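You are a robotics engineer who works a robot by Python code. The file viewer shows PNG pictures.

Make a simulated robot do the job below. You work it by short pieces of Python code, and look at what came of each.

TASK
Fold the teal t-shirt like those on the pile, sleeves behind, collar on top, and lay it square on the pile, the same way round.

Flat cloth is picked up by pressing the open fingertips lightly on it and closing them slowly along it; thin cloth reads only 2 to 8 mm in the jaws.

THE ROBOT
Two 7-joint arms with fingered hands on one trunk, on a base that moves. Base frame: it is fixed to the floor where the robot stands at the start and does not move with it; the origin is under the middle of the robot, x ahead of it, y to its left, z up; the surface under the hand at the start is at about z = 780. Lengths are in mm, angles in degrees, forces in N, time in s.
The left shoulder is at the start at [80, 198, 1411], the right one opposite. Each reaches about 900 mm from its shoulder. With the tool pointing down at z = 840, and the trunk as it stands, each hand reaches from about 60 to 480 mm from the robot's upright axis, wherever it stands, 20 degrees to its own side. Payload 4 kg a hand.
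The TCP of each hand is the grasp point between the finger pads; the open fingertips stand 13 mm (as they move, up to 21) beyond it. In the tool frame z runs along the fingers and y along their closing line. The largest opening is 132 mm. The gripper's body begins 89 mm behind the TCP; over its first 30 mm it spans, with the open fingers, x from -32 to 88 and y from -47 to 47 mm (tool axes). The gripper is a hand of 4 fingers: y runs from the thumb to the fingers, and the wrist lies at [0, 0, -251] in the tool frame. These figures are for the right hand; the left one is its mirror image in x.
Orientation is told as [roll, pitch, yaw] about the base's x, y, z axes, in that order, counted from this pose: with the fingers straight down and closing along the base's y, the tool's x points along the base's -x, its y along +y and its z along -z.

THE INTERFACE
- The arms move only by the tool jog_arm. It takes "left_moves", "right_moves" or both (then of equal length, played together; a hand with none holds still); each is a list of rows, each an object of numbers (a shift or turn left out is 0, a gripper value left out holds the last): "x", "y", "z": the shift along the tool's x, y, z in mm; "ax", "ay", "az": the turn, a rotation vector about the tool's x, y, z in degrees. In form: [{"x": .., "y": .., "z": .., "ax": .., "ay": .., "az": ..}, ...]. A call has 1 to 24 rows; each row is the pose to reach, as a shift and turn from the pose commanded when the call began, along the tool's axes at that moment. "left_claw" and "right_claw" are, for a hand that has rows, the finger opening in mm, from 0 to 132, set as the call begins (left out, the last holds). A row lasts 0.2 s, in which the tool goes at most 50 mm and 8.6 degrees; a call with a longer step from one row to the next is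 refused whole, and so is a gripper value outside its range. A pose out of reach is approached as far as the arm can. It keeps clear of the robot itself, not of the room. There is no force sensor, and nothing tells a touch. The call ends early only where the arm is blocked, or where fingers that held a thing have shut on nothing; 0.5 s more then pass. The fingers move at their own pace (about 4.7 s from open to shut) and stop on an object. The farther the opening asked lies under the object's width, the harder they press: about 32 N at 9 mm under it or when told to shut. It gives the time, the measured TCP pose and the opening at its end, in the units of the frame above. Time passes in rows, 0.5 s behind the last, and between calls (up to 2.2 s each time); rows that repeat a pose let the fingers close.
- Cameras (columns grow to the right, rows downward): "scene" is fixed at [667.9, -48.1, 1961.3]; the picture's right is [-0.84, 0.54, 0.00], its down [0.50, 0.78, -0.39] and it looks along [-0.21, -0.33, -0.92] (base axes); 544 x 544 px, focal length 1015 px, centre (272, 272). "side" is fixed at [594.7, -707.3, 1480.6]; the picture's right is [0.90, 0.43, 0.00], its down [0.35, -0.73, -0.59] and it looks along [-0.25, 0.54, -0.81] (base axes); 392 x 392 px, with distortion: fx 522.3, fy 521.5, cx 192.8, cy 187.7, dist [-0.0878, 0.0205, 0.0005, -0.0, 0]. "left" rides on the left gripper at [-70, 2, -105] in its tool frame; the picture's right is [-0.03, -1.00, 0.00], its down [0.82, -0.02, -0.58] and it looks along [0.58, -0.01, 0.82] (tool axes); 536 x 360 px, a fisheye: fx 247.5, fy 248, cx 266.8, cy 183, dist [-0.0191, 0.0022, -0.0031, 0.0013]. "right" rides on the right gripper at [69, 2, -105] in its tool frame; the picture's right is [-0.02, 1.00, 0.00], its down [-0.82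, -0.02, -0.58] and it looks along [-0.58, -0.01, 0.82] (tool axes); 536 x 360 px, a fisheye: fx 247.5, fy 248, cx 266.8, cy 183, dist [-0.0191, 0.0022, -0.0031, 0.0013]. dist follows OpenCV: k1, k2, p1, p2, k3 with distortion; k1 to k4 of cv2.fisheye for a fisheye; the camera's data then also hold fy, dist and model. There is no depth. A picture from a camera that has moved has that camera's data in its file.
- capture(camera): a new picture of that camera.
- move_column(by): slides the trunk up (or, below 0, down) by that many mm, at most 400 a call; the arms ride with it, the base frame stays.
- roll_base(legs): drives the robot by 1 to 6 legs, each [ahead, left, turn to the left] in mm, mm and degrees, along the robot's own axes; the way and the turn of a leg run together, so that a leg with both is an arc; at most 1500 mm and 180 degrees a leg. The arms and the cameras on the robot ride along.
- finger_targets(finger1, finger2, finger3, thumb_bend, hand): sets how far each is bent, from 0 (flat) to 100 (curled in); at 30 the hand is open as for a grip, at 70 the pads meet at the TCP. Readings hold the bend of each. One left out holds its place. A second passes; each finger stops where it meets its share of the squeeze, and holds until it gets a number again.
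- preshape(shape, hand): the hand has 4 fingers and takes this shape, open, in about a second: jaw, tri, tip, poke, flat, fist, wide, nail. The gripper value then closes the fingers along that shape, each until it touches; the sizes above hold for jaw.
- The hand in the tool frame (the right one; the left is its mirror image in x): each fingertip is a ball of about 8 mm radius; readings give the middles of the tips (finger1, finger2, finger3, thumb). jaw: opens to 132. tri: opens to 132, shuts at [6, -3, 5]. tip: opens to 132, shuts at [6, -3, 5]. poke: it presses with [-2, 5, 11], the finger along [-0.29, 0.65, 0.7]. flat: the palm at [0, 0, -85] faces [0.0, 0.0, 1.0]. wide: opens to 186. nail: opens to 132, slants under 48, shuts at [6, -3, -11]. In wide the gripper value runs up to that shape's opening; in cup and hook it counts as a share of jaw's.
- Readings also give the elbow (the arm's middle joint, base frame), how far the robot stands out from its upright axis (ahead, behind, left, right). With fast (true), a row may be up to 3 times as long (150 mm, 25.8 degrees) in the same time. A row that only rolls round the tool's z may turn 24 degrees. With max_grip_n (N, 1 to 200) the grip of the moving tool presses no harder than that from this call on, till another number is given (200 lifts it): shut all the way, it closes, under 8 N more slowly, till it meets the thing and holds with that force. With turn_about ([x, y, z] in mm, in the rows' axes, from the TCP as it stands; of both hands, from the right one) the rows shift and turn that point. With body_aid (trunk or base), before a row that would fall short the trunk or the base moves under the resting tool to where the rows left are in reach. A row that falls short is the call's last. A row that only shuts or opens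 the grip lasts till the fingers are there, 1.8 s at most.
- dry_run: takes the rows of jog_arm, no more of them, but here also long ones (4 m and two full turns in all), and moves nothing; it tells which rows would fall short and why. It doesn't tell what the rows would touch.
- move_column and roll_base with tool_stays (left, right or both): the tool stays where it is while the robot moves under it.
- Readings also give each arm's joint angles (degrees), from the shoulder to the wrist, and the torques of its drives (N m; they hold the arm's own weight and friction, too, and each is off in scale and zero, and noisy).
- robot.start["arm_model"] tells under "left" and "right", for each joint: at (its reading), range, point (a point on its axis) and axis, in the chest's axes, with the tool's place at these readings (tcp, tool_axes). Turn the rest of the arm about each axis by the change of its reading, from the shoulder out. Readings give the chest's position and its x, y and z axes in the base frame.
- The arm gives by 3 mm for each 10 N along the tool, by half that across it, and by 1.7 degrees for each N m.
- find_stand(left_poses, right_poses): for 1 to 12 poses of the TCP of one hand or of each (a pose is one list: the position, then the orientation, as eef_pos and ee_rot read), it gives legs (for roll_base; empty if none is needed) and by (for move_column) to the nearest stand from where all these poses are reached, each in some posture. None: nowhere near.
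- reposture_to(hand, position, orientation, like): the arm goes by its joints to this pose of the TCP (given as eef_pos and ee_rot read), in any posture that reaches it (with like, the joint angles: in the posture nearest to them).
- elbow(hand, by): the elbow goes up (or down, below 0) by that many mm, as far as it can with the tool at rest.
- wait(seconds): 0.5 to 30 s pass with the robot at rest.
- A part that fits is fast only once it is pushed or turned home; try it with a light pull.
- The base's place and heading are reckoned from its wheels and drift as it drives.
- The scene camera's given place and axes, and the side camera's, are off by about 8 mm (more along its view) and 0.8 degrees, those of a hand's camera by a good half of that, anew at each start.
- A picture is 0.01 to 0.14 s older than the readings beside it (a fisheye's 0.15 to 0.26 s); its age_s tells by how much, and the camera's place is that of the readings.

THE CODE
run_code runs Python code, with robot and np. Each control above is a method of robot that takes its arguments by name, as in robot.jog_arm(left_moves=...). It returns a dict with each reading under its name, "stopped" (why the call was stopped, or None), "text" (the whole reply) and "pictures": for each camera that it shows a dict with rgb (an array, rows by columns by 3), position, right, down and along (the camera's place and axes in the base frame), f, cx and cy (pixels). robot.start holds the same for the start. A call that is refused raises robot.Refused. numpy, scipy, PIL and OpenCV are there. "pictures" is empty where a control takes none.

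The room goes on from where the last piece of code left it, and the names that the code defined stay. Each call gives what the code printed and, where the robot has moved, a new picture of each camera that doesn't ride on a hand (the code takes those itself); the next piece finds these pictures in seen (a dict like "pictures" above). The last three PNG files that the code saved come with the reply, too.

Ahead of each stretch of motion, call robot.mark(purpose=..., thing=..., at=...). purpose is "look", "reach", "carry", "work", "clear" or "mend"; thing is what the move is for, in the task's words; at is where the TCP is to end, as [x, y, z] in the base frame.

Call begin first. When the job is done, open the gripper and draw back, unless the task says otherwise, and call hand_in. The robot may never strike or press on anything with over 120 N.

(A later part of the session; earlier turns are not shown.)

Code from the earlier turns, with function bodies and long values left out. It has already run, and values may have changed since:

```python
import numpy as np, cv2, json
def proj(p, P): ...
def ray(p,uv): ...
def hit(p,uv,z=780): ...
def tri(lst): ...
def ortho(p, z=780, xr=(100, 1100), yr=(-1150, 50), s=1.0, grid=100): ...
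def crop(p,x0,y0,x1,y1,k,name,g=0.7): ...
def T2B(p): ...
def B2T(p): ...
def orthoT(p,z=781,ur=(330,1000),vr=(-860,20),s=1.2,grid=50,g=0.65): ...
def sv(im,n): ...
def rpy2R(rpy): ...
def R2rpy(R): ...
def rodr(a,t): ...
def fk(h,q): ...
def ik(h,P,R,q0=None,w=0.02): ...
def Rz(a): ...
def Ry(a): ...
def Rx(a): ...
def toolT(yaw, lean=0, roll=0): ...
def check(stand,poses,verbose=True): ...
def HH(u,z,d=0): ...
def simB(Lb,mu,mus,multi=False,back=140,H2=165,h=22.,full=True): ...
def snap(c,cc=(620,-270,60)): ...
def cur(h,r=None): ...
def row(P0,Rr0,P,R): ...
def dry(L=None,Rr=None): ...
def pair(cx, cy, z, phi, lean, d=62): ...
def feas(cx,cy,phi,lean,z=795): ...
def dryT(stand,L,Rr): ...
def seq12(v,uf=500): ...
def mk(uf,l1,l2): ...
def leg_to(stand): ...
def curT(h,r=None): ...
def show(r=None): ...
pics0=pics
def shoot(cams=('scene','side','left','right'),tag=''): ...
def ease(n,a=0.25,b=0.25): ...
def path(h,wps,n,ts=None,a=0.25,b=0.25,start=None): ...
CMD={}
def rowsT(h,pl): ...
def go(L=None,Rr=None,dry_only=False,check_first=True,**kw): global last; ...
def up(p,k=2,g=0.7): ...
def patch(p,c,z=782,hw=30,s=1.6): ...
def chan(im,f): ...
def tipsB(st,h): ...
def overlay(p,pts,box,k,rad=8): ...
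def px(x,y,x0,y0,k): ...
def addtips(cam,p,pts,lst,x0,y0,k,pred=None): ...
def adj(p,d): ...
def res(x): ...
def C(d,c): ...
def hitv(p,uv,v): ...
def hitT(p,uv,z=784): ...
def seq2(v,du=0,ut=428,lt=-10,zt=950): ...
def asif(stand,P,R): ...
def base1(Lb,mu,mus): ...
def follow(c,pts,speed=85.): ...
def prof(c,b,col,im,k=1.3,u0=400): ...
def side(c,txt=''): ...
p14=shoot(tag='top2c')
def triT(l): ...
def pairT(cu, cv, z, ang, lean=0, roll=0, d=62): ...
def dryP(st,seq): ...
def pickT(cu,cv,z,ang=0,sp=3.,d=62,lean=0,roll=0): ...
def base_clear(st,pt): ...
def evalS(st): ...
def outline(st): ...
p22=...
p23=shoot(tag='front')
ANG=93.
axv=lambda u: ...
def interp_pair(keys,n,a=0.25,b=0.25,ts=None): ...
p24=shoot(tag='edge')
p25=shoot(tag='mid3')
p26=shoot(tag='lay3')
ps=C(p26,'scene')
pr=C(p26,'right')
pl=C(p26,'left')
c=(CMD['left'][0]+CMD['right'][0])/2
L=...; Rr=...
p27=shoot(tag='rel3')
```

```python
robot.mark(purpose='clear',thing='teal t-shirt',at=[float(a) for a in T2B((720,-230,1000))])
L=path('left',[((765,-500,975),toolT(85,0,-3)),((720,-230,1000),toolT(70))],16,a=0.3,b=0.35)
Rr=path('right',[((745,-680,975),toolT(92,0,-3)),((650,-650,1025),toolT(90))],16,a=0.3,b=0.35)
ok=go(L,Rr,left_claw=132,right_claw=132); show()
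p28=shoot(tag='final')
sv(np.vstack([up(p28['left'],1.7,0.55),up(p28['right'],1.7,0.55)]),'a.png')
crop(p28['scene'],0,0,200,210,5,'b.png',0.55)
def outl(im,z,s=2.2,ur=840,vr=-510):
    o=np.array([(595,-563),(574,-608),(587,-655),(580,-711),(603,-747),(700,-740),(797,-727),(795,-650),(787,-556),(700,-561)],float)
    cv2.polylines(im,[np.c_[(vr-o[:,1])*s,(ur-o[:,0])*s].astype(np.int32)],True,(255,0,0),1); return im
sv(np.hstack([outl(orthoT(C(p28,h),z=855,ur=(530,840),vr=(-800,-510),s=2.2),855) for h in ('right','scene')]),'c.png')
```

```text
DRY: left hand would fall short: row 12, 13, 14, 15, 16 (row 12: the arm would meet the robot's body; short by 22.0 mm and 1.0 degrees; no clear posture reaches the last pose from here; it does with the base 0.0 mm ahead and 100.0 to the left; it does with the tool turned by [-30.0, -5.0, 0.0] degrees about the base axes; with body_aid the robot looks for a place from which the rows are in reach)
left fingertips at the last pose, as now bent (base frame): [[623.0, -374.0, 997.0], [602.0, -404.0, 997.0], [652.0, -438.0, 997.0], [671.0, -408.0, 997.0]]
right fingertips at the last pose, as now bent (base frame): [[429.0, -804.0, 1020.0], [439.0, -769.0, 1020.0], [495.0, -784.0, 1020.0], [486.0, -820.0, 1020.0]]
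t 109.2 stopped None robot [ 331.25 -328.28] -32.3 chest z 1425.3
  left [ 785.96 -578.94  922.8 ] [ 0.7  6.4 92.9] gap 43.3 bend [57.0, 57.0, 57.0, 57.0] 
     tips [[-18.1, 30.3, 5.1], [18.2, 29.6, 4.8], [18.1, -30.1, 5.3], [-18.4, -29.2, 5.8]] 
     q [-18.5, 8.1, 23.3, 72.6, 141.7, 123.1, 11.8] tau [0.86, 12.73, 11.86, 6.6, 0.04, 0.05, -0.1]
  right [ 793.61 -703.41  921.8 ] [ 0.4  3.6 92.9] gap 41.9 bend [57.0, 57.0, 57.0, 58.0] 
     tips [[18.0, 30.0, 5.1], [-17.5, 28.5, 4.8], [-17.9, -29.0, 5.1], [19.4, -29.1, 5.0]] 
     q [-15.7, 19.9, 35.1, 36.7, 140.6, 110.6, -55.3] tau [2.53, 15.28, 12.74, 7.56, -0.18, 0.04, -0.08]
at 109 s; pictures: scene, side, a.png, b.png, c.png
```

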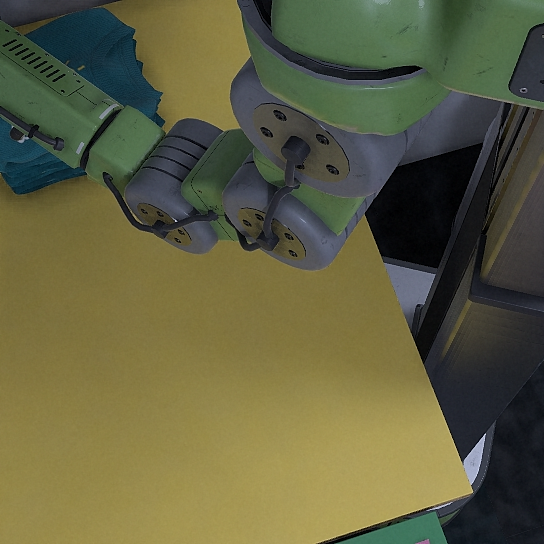

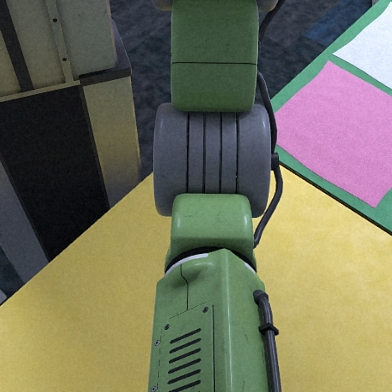

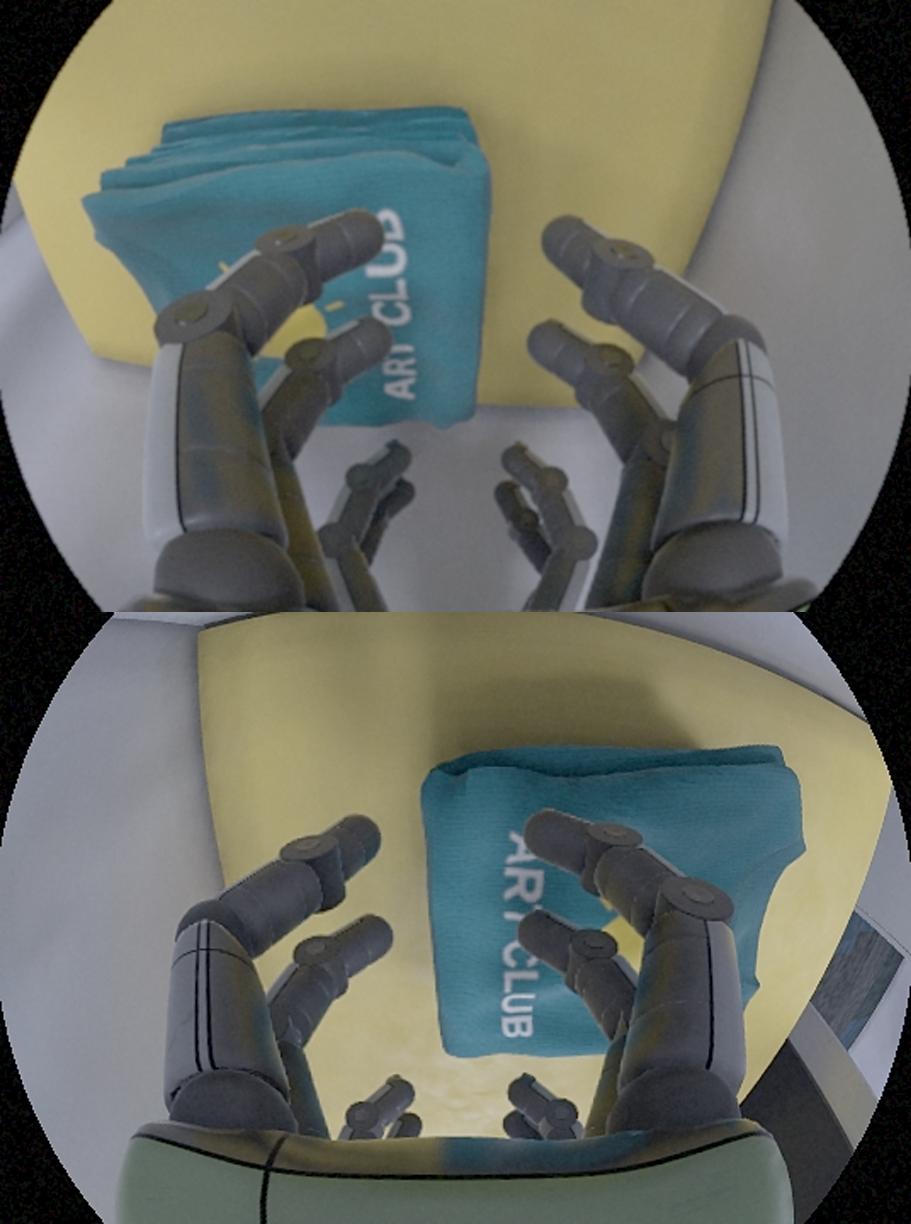

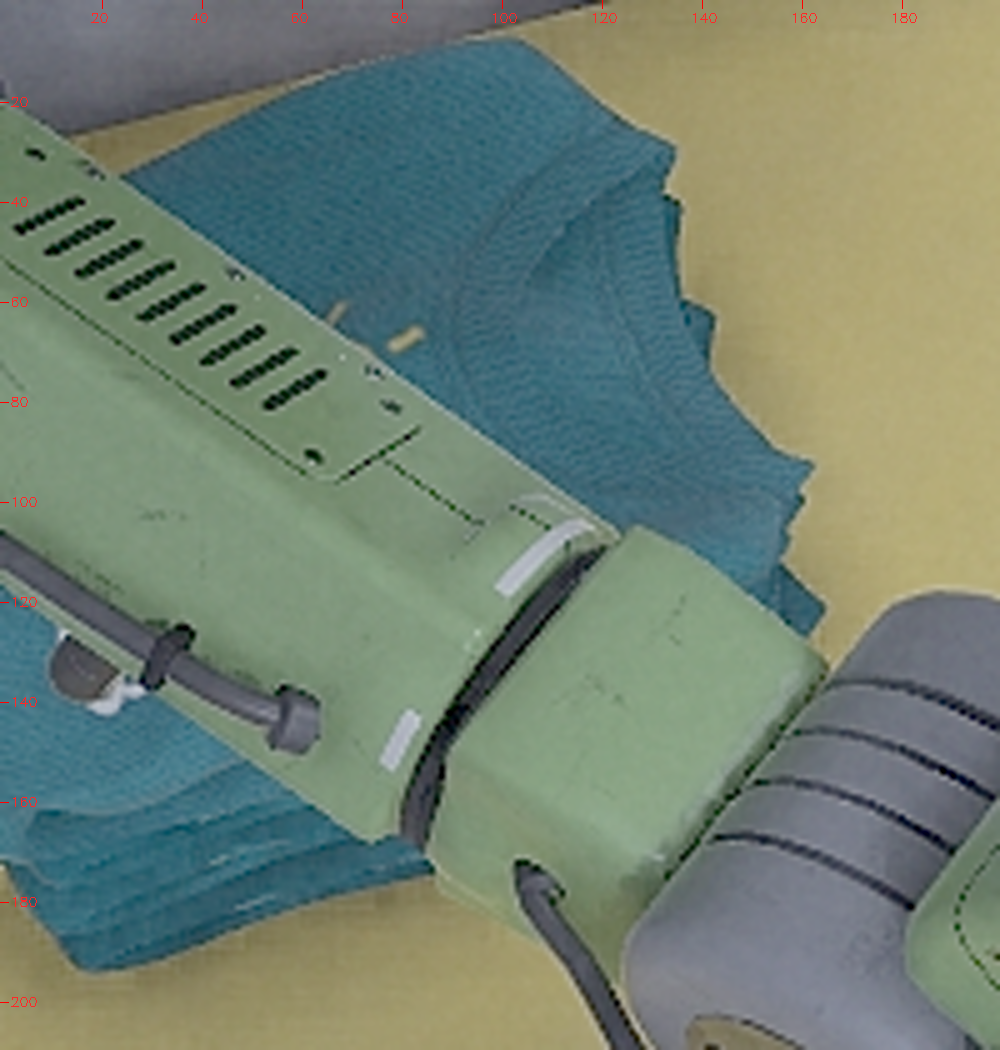

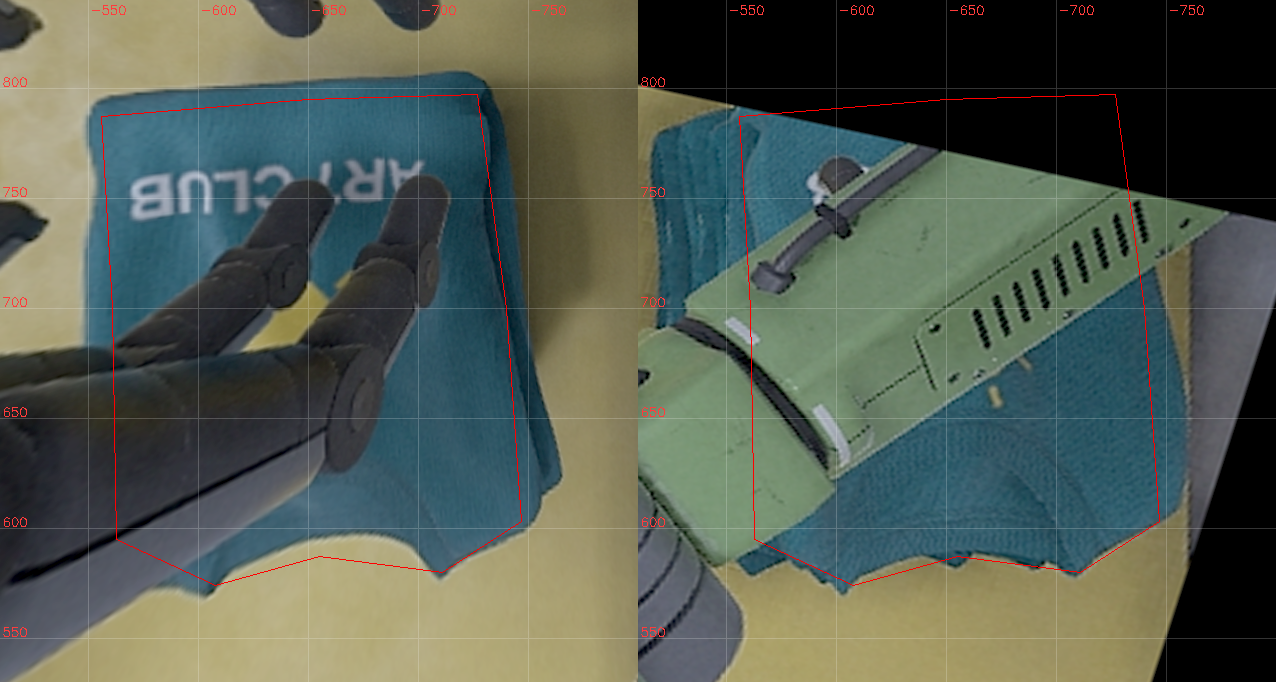

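```python
Rr=path('right',[((745,-680,975),toolT(92,0,-3)),((660,-650,1025),toolT(90))],15,a=0.3,b=0.35)
chosen=None
for tgt,yaw in (((800,-320,985),70),((820,-320,980),70),((830,-340,975),70),((830,-370,975),75)):
    L=path('left',[((795,-515,962),toolT(86,0,-4)),(tgt,toolT(yaw))],15,a=0.3,b=0.35)
    e=(np.array(tgt)+[-25,25,0],toolT(yaw))
    t=robot.dry_run(left_moves=rowsT('left',L+[e]),right_moves=rowsT('right',Rr+[(np.array([635.,-660,1025]),toolT(90))]))['text'].split('\n')[0][:160]; print(tgt,t)
    if t.startswith('every'): chosen=tgt; break
if chosen:
    robot.mark(purpose='clear',thing='teal t-shirt',at=[float(a) for a in T2B(chosen)])
    ok=go(L,Rr,check_first=False,left_claw=132,right_claw=132); show()
    p28=shoot(tag='final')
    sv(np.vstack([up(p28['left'],1.7,0.55),up(p28['right'],1.7,0.55)]),'a.png')
    crop(p28['scene'],0,0,200,210,5,'b.png',0.55)
    sv(np.hstack([outl(orthoT(C(p28,h),z=857,ur=(530,840),vr=(-800,-510),s=2.2),857) for h in ('right','scene')]),'c.png')
```

```text
(800, -320, 985) every row is in reach
t 112.8 stopped None robot [ 331.25 -328.28] -32.3 chest z 1425.3
  left [ 799.94 -319.46  985.8 ] [ 0.3 -0.1 70. ] gap 131.3 bend [30.0, 30.0, 30.0, 31.0] 
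     tips [[-18.3, 74.0, 4.8], [18.5, 74.3, 4.9], [18.0, -74.2, 5.4], [-19.0, -74.4, 5.3]] 
     q [10.7, -31.5, 59.7, 84.8, 118.5, 149.4, -59.9] tau [0.15, 6.13, 11.47, 6.66, -0.04, -0.02, 0.01]
  right [ 660.6  -648.98 1025.5 ] [ 0.2  0.2 90.2] gap 131.4 bend [30.0, 30.0, 30.0, 30.0] 
     tips [[17.8, 74.1, 5.2], [-18.5, 73.9, 4.8], [-18.0, -72.6, 5.4], [18.8, -74.5, 4.7]] 
     q [-15.6, -24.3, 77.2, 58.6, 121.8, 145.1, -74.9] tau [1.73, 9.1, 12.01, 6.67, -0.04, 0.15, -0.06]
at 113 s; pictures: scene, side, a.png, b.png, c.png
```

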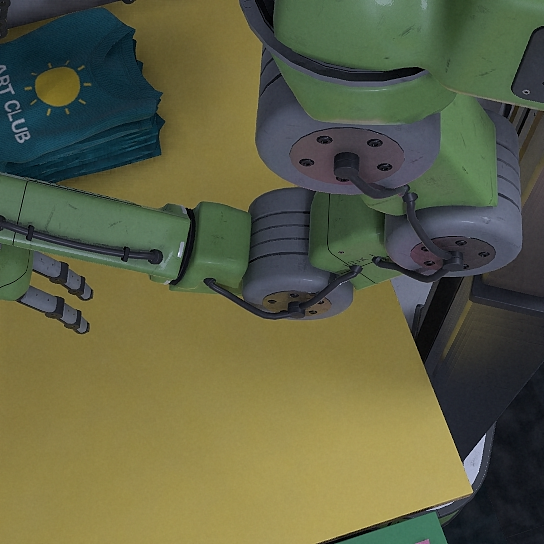

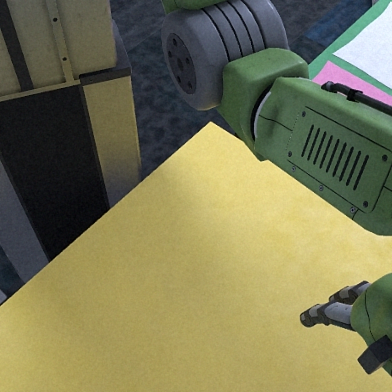

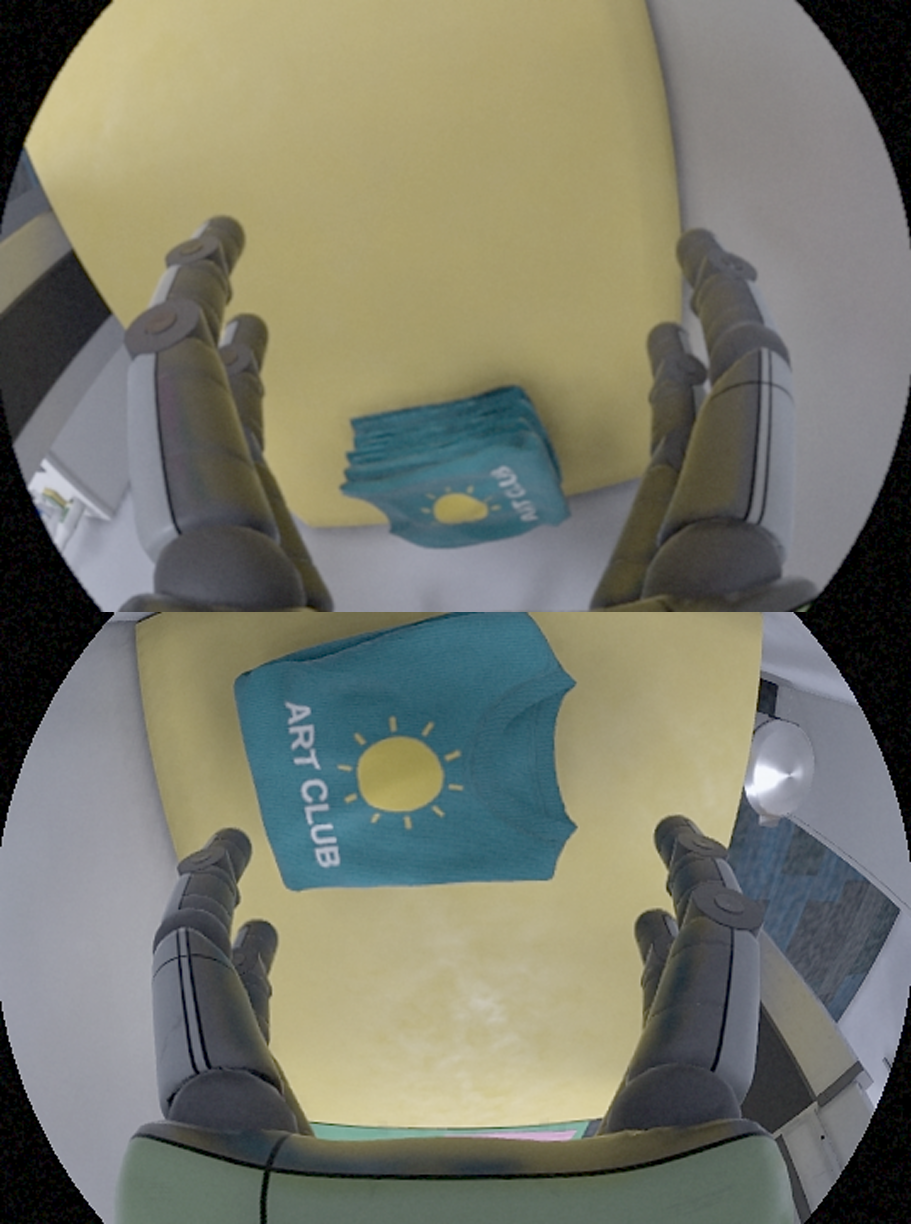

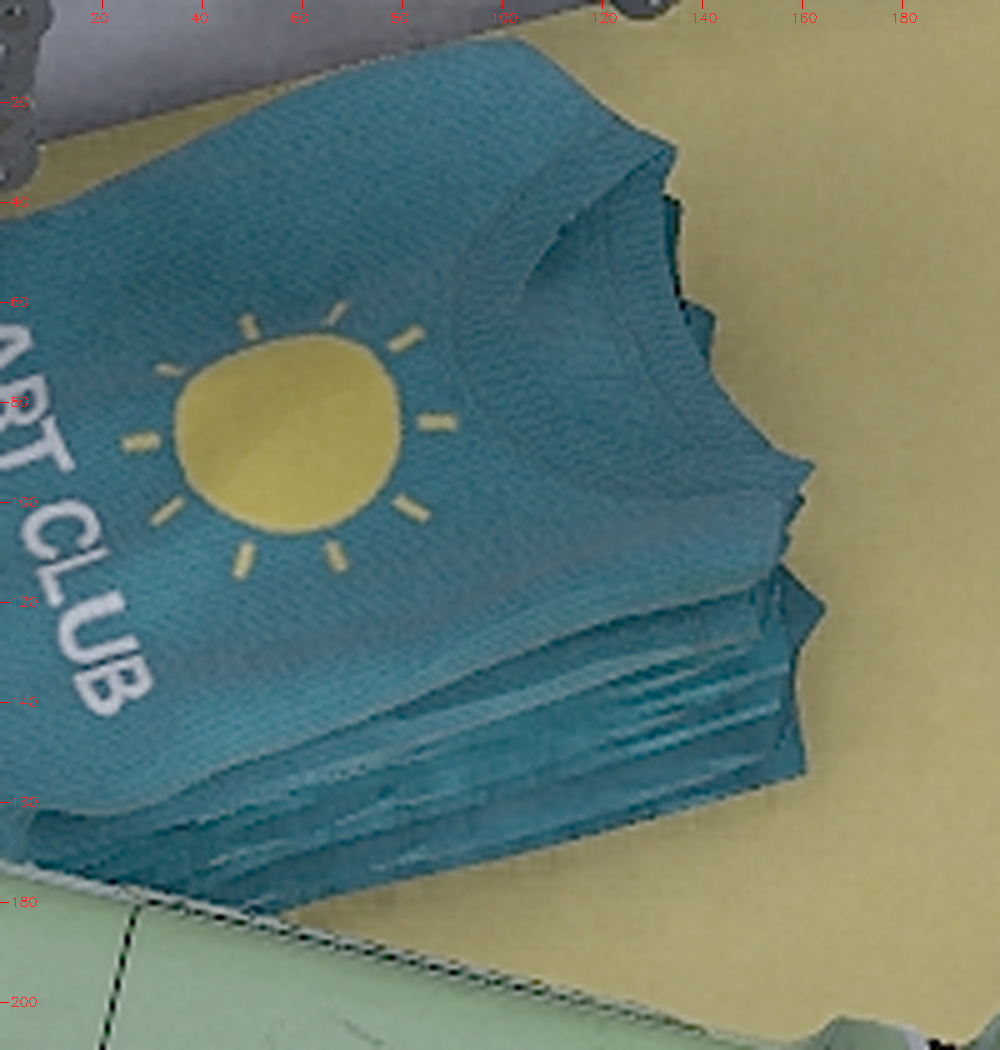

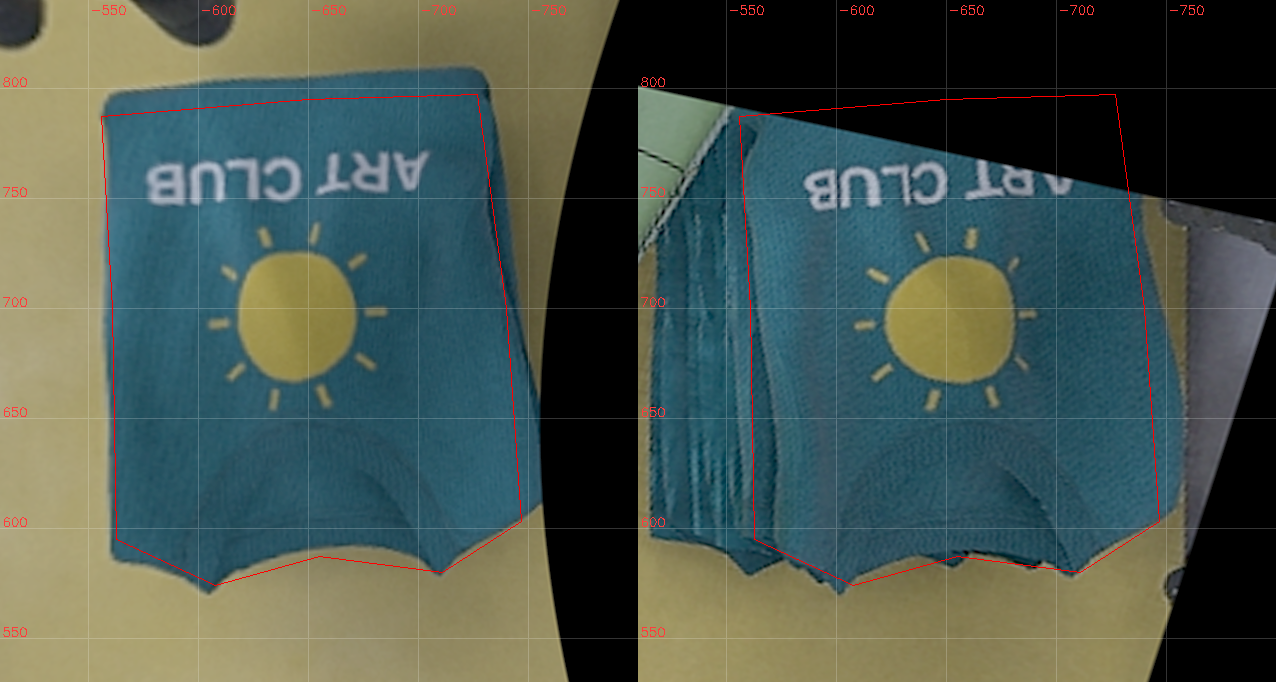

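```python
ps=C(p28,'scene'); pr=C(p28,'right'); pl=C(p28,'left')
f=lambda x,y:(x/1.7-.2,(y-612)/1.7-.2)
print('sun',triT([(ps,(57,85.5)),(pr,f(400,773)),(pl,(461/1.7-.2,509/1.7-.2))]),'pile sun (695,-651,838)')
A=triT([(ps,(162,92)),(pr,f(578,827))])[0]; B=triT([(ps,(134.5,28.7)),(pr,f(576,682))])[0]
print('collar tips',A,B,'angle',np.degrees(np.arctan2(B[0]-A[0],A[1]-B[1])),'pile: (574,-609),(580,-712), 3.3 deg')
def shift(a,b,box):
    x0,y0,x1,y1=box; g=lambda p:cv2.cvtColor(p['rgb'],cv2.COLOR_RGB2GRAY).astype(np.float32)
    m=cv2.matchTemplate(g(b)[y0-6:y1+6,x0-6:x1+6],g(a)[y0:y1,x0:x1],cv2.TM_CCOEFF_NORMED); _,s,_,l=cv2.minMaxLoc(m); return np.array(l)-6,round(s,2)
print('pile foot shift px',shift(pics0['scene'],p28['scene'],(110,140,175,172)),'pink cloth shift px',shift(pics0['side'],p23['side'],(245,100,380,215)))
print('bin lid now',triT([(C(p24,'left'),(125/1.7,77/1.7)),(pr,f(780,768))]),'before (-104,-581,344)')
```

```text
sun (array([ 694.89, -647.87,  865.89]), array([0.7, 0.4, 0.6])) pile sun (695,-651,838)
collar tips [ 569.42 -603.83  855.21] [ 577.79 -709.88  853.97] angle 4.515944687785288 pile: (574,-609),(580,-712), 3.3 deg
pile foot shift px (array([0, 0]), 0.99) pink cloth shift px (array([0, 0]), 0.62)
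bin lid now (array([-120.63, -585.64,  328.36]), array([3.3, 3.3])) before (-104,-581,344)
at 113 s; pictures: none, as the robot has not moved
```

```python
ims=[orthoT(C(d,h),z=340,ur=(-300,100),vr=(-800,-400),s=0.9,grid=100,g=0.5) for d,h in ((p14,'right'),(p22,'right'),(p23,'right'),(p28,'right'))]
sv(np.hstack(ims),'a.png')
```

```text
at 113 s; pictures: a.png
```

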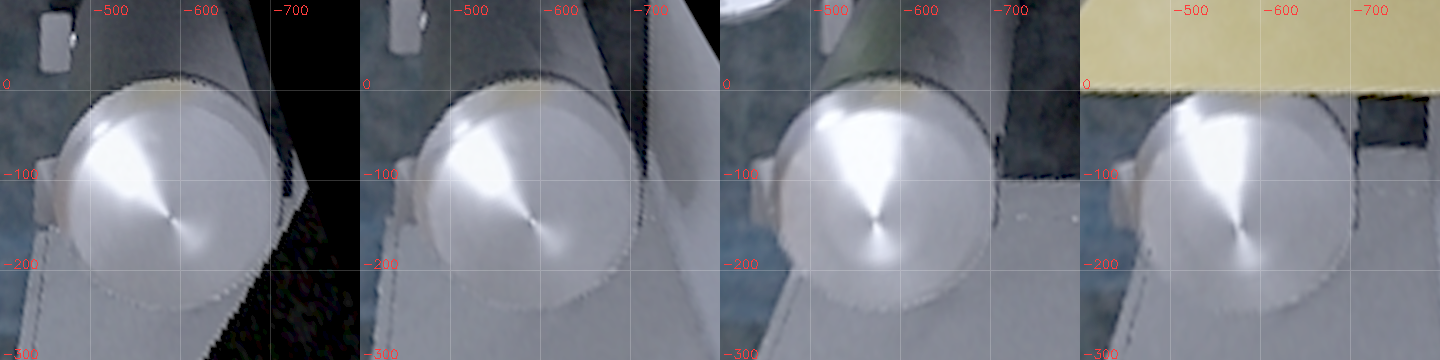

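Request:
hand_in()

```text
Handed in.
```

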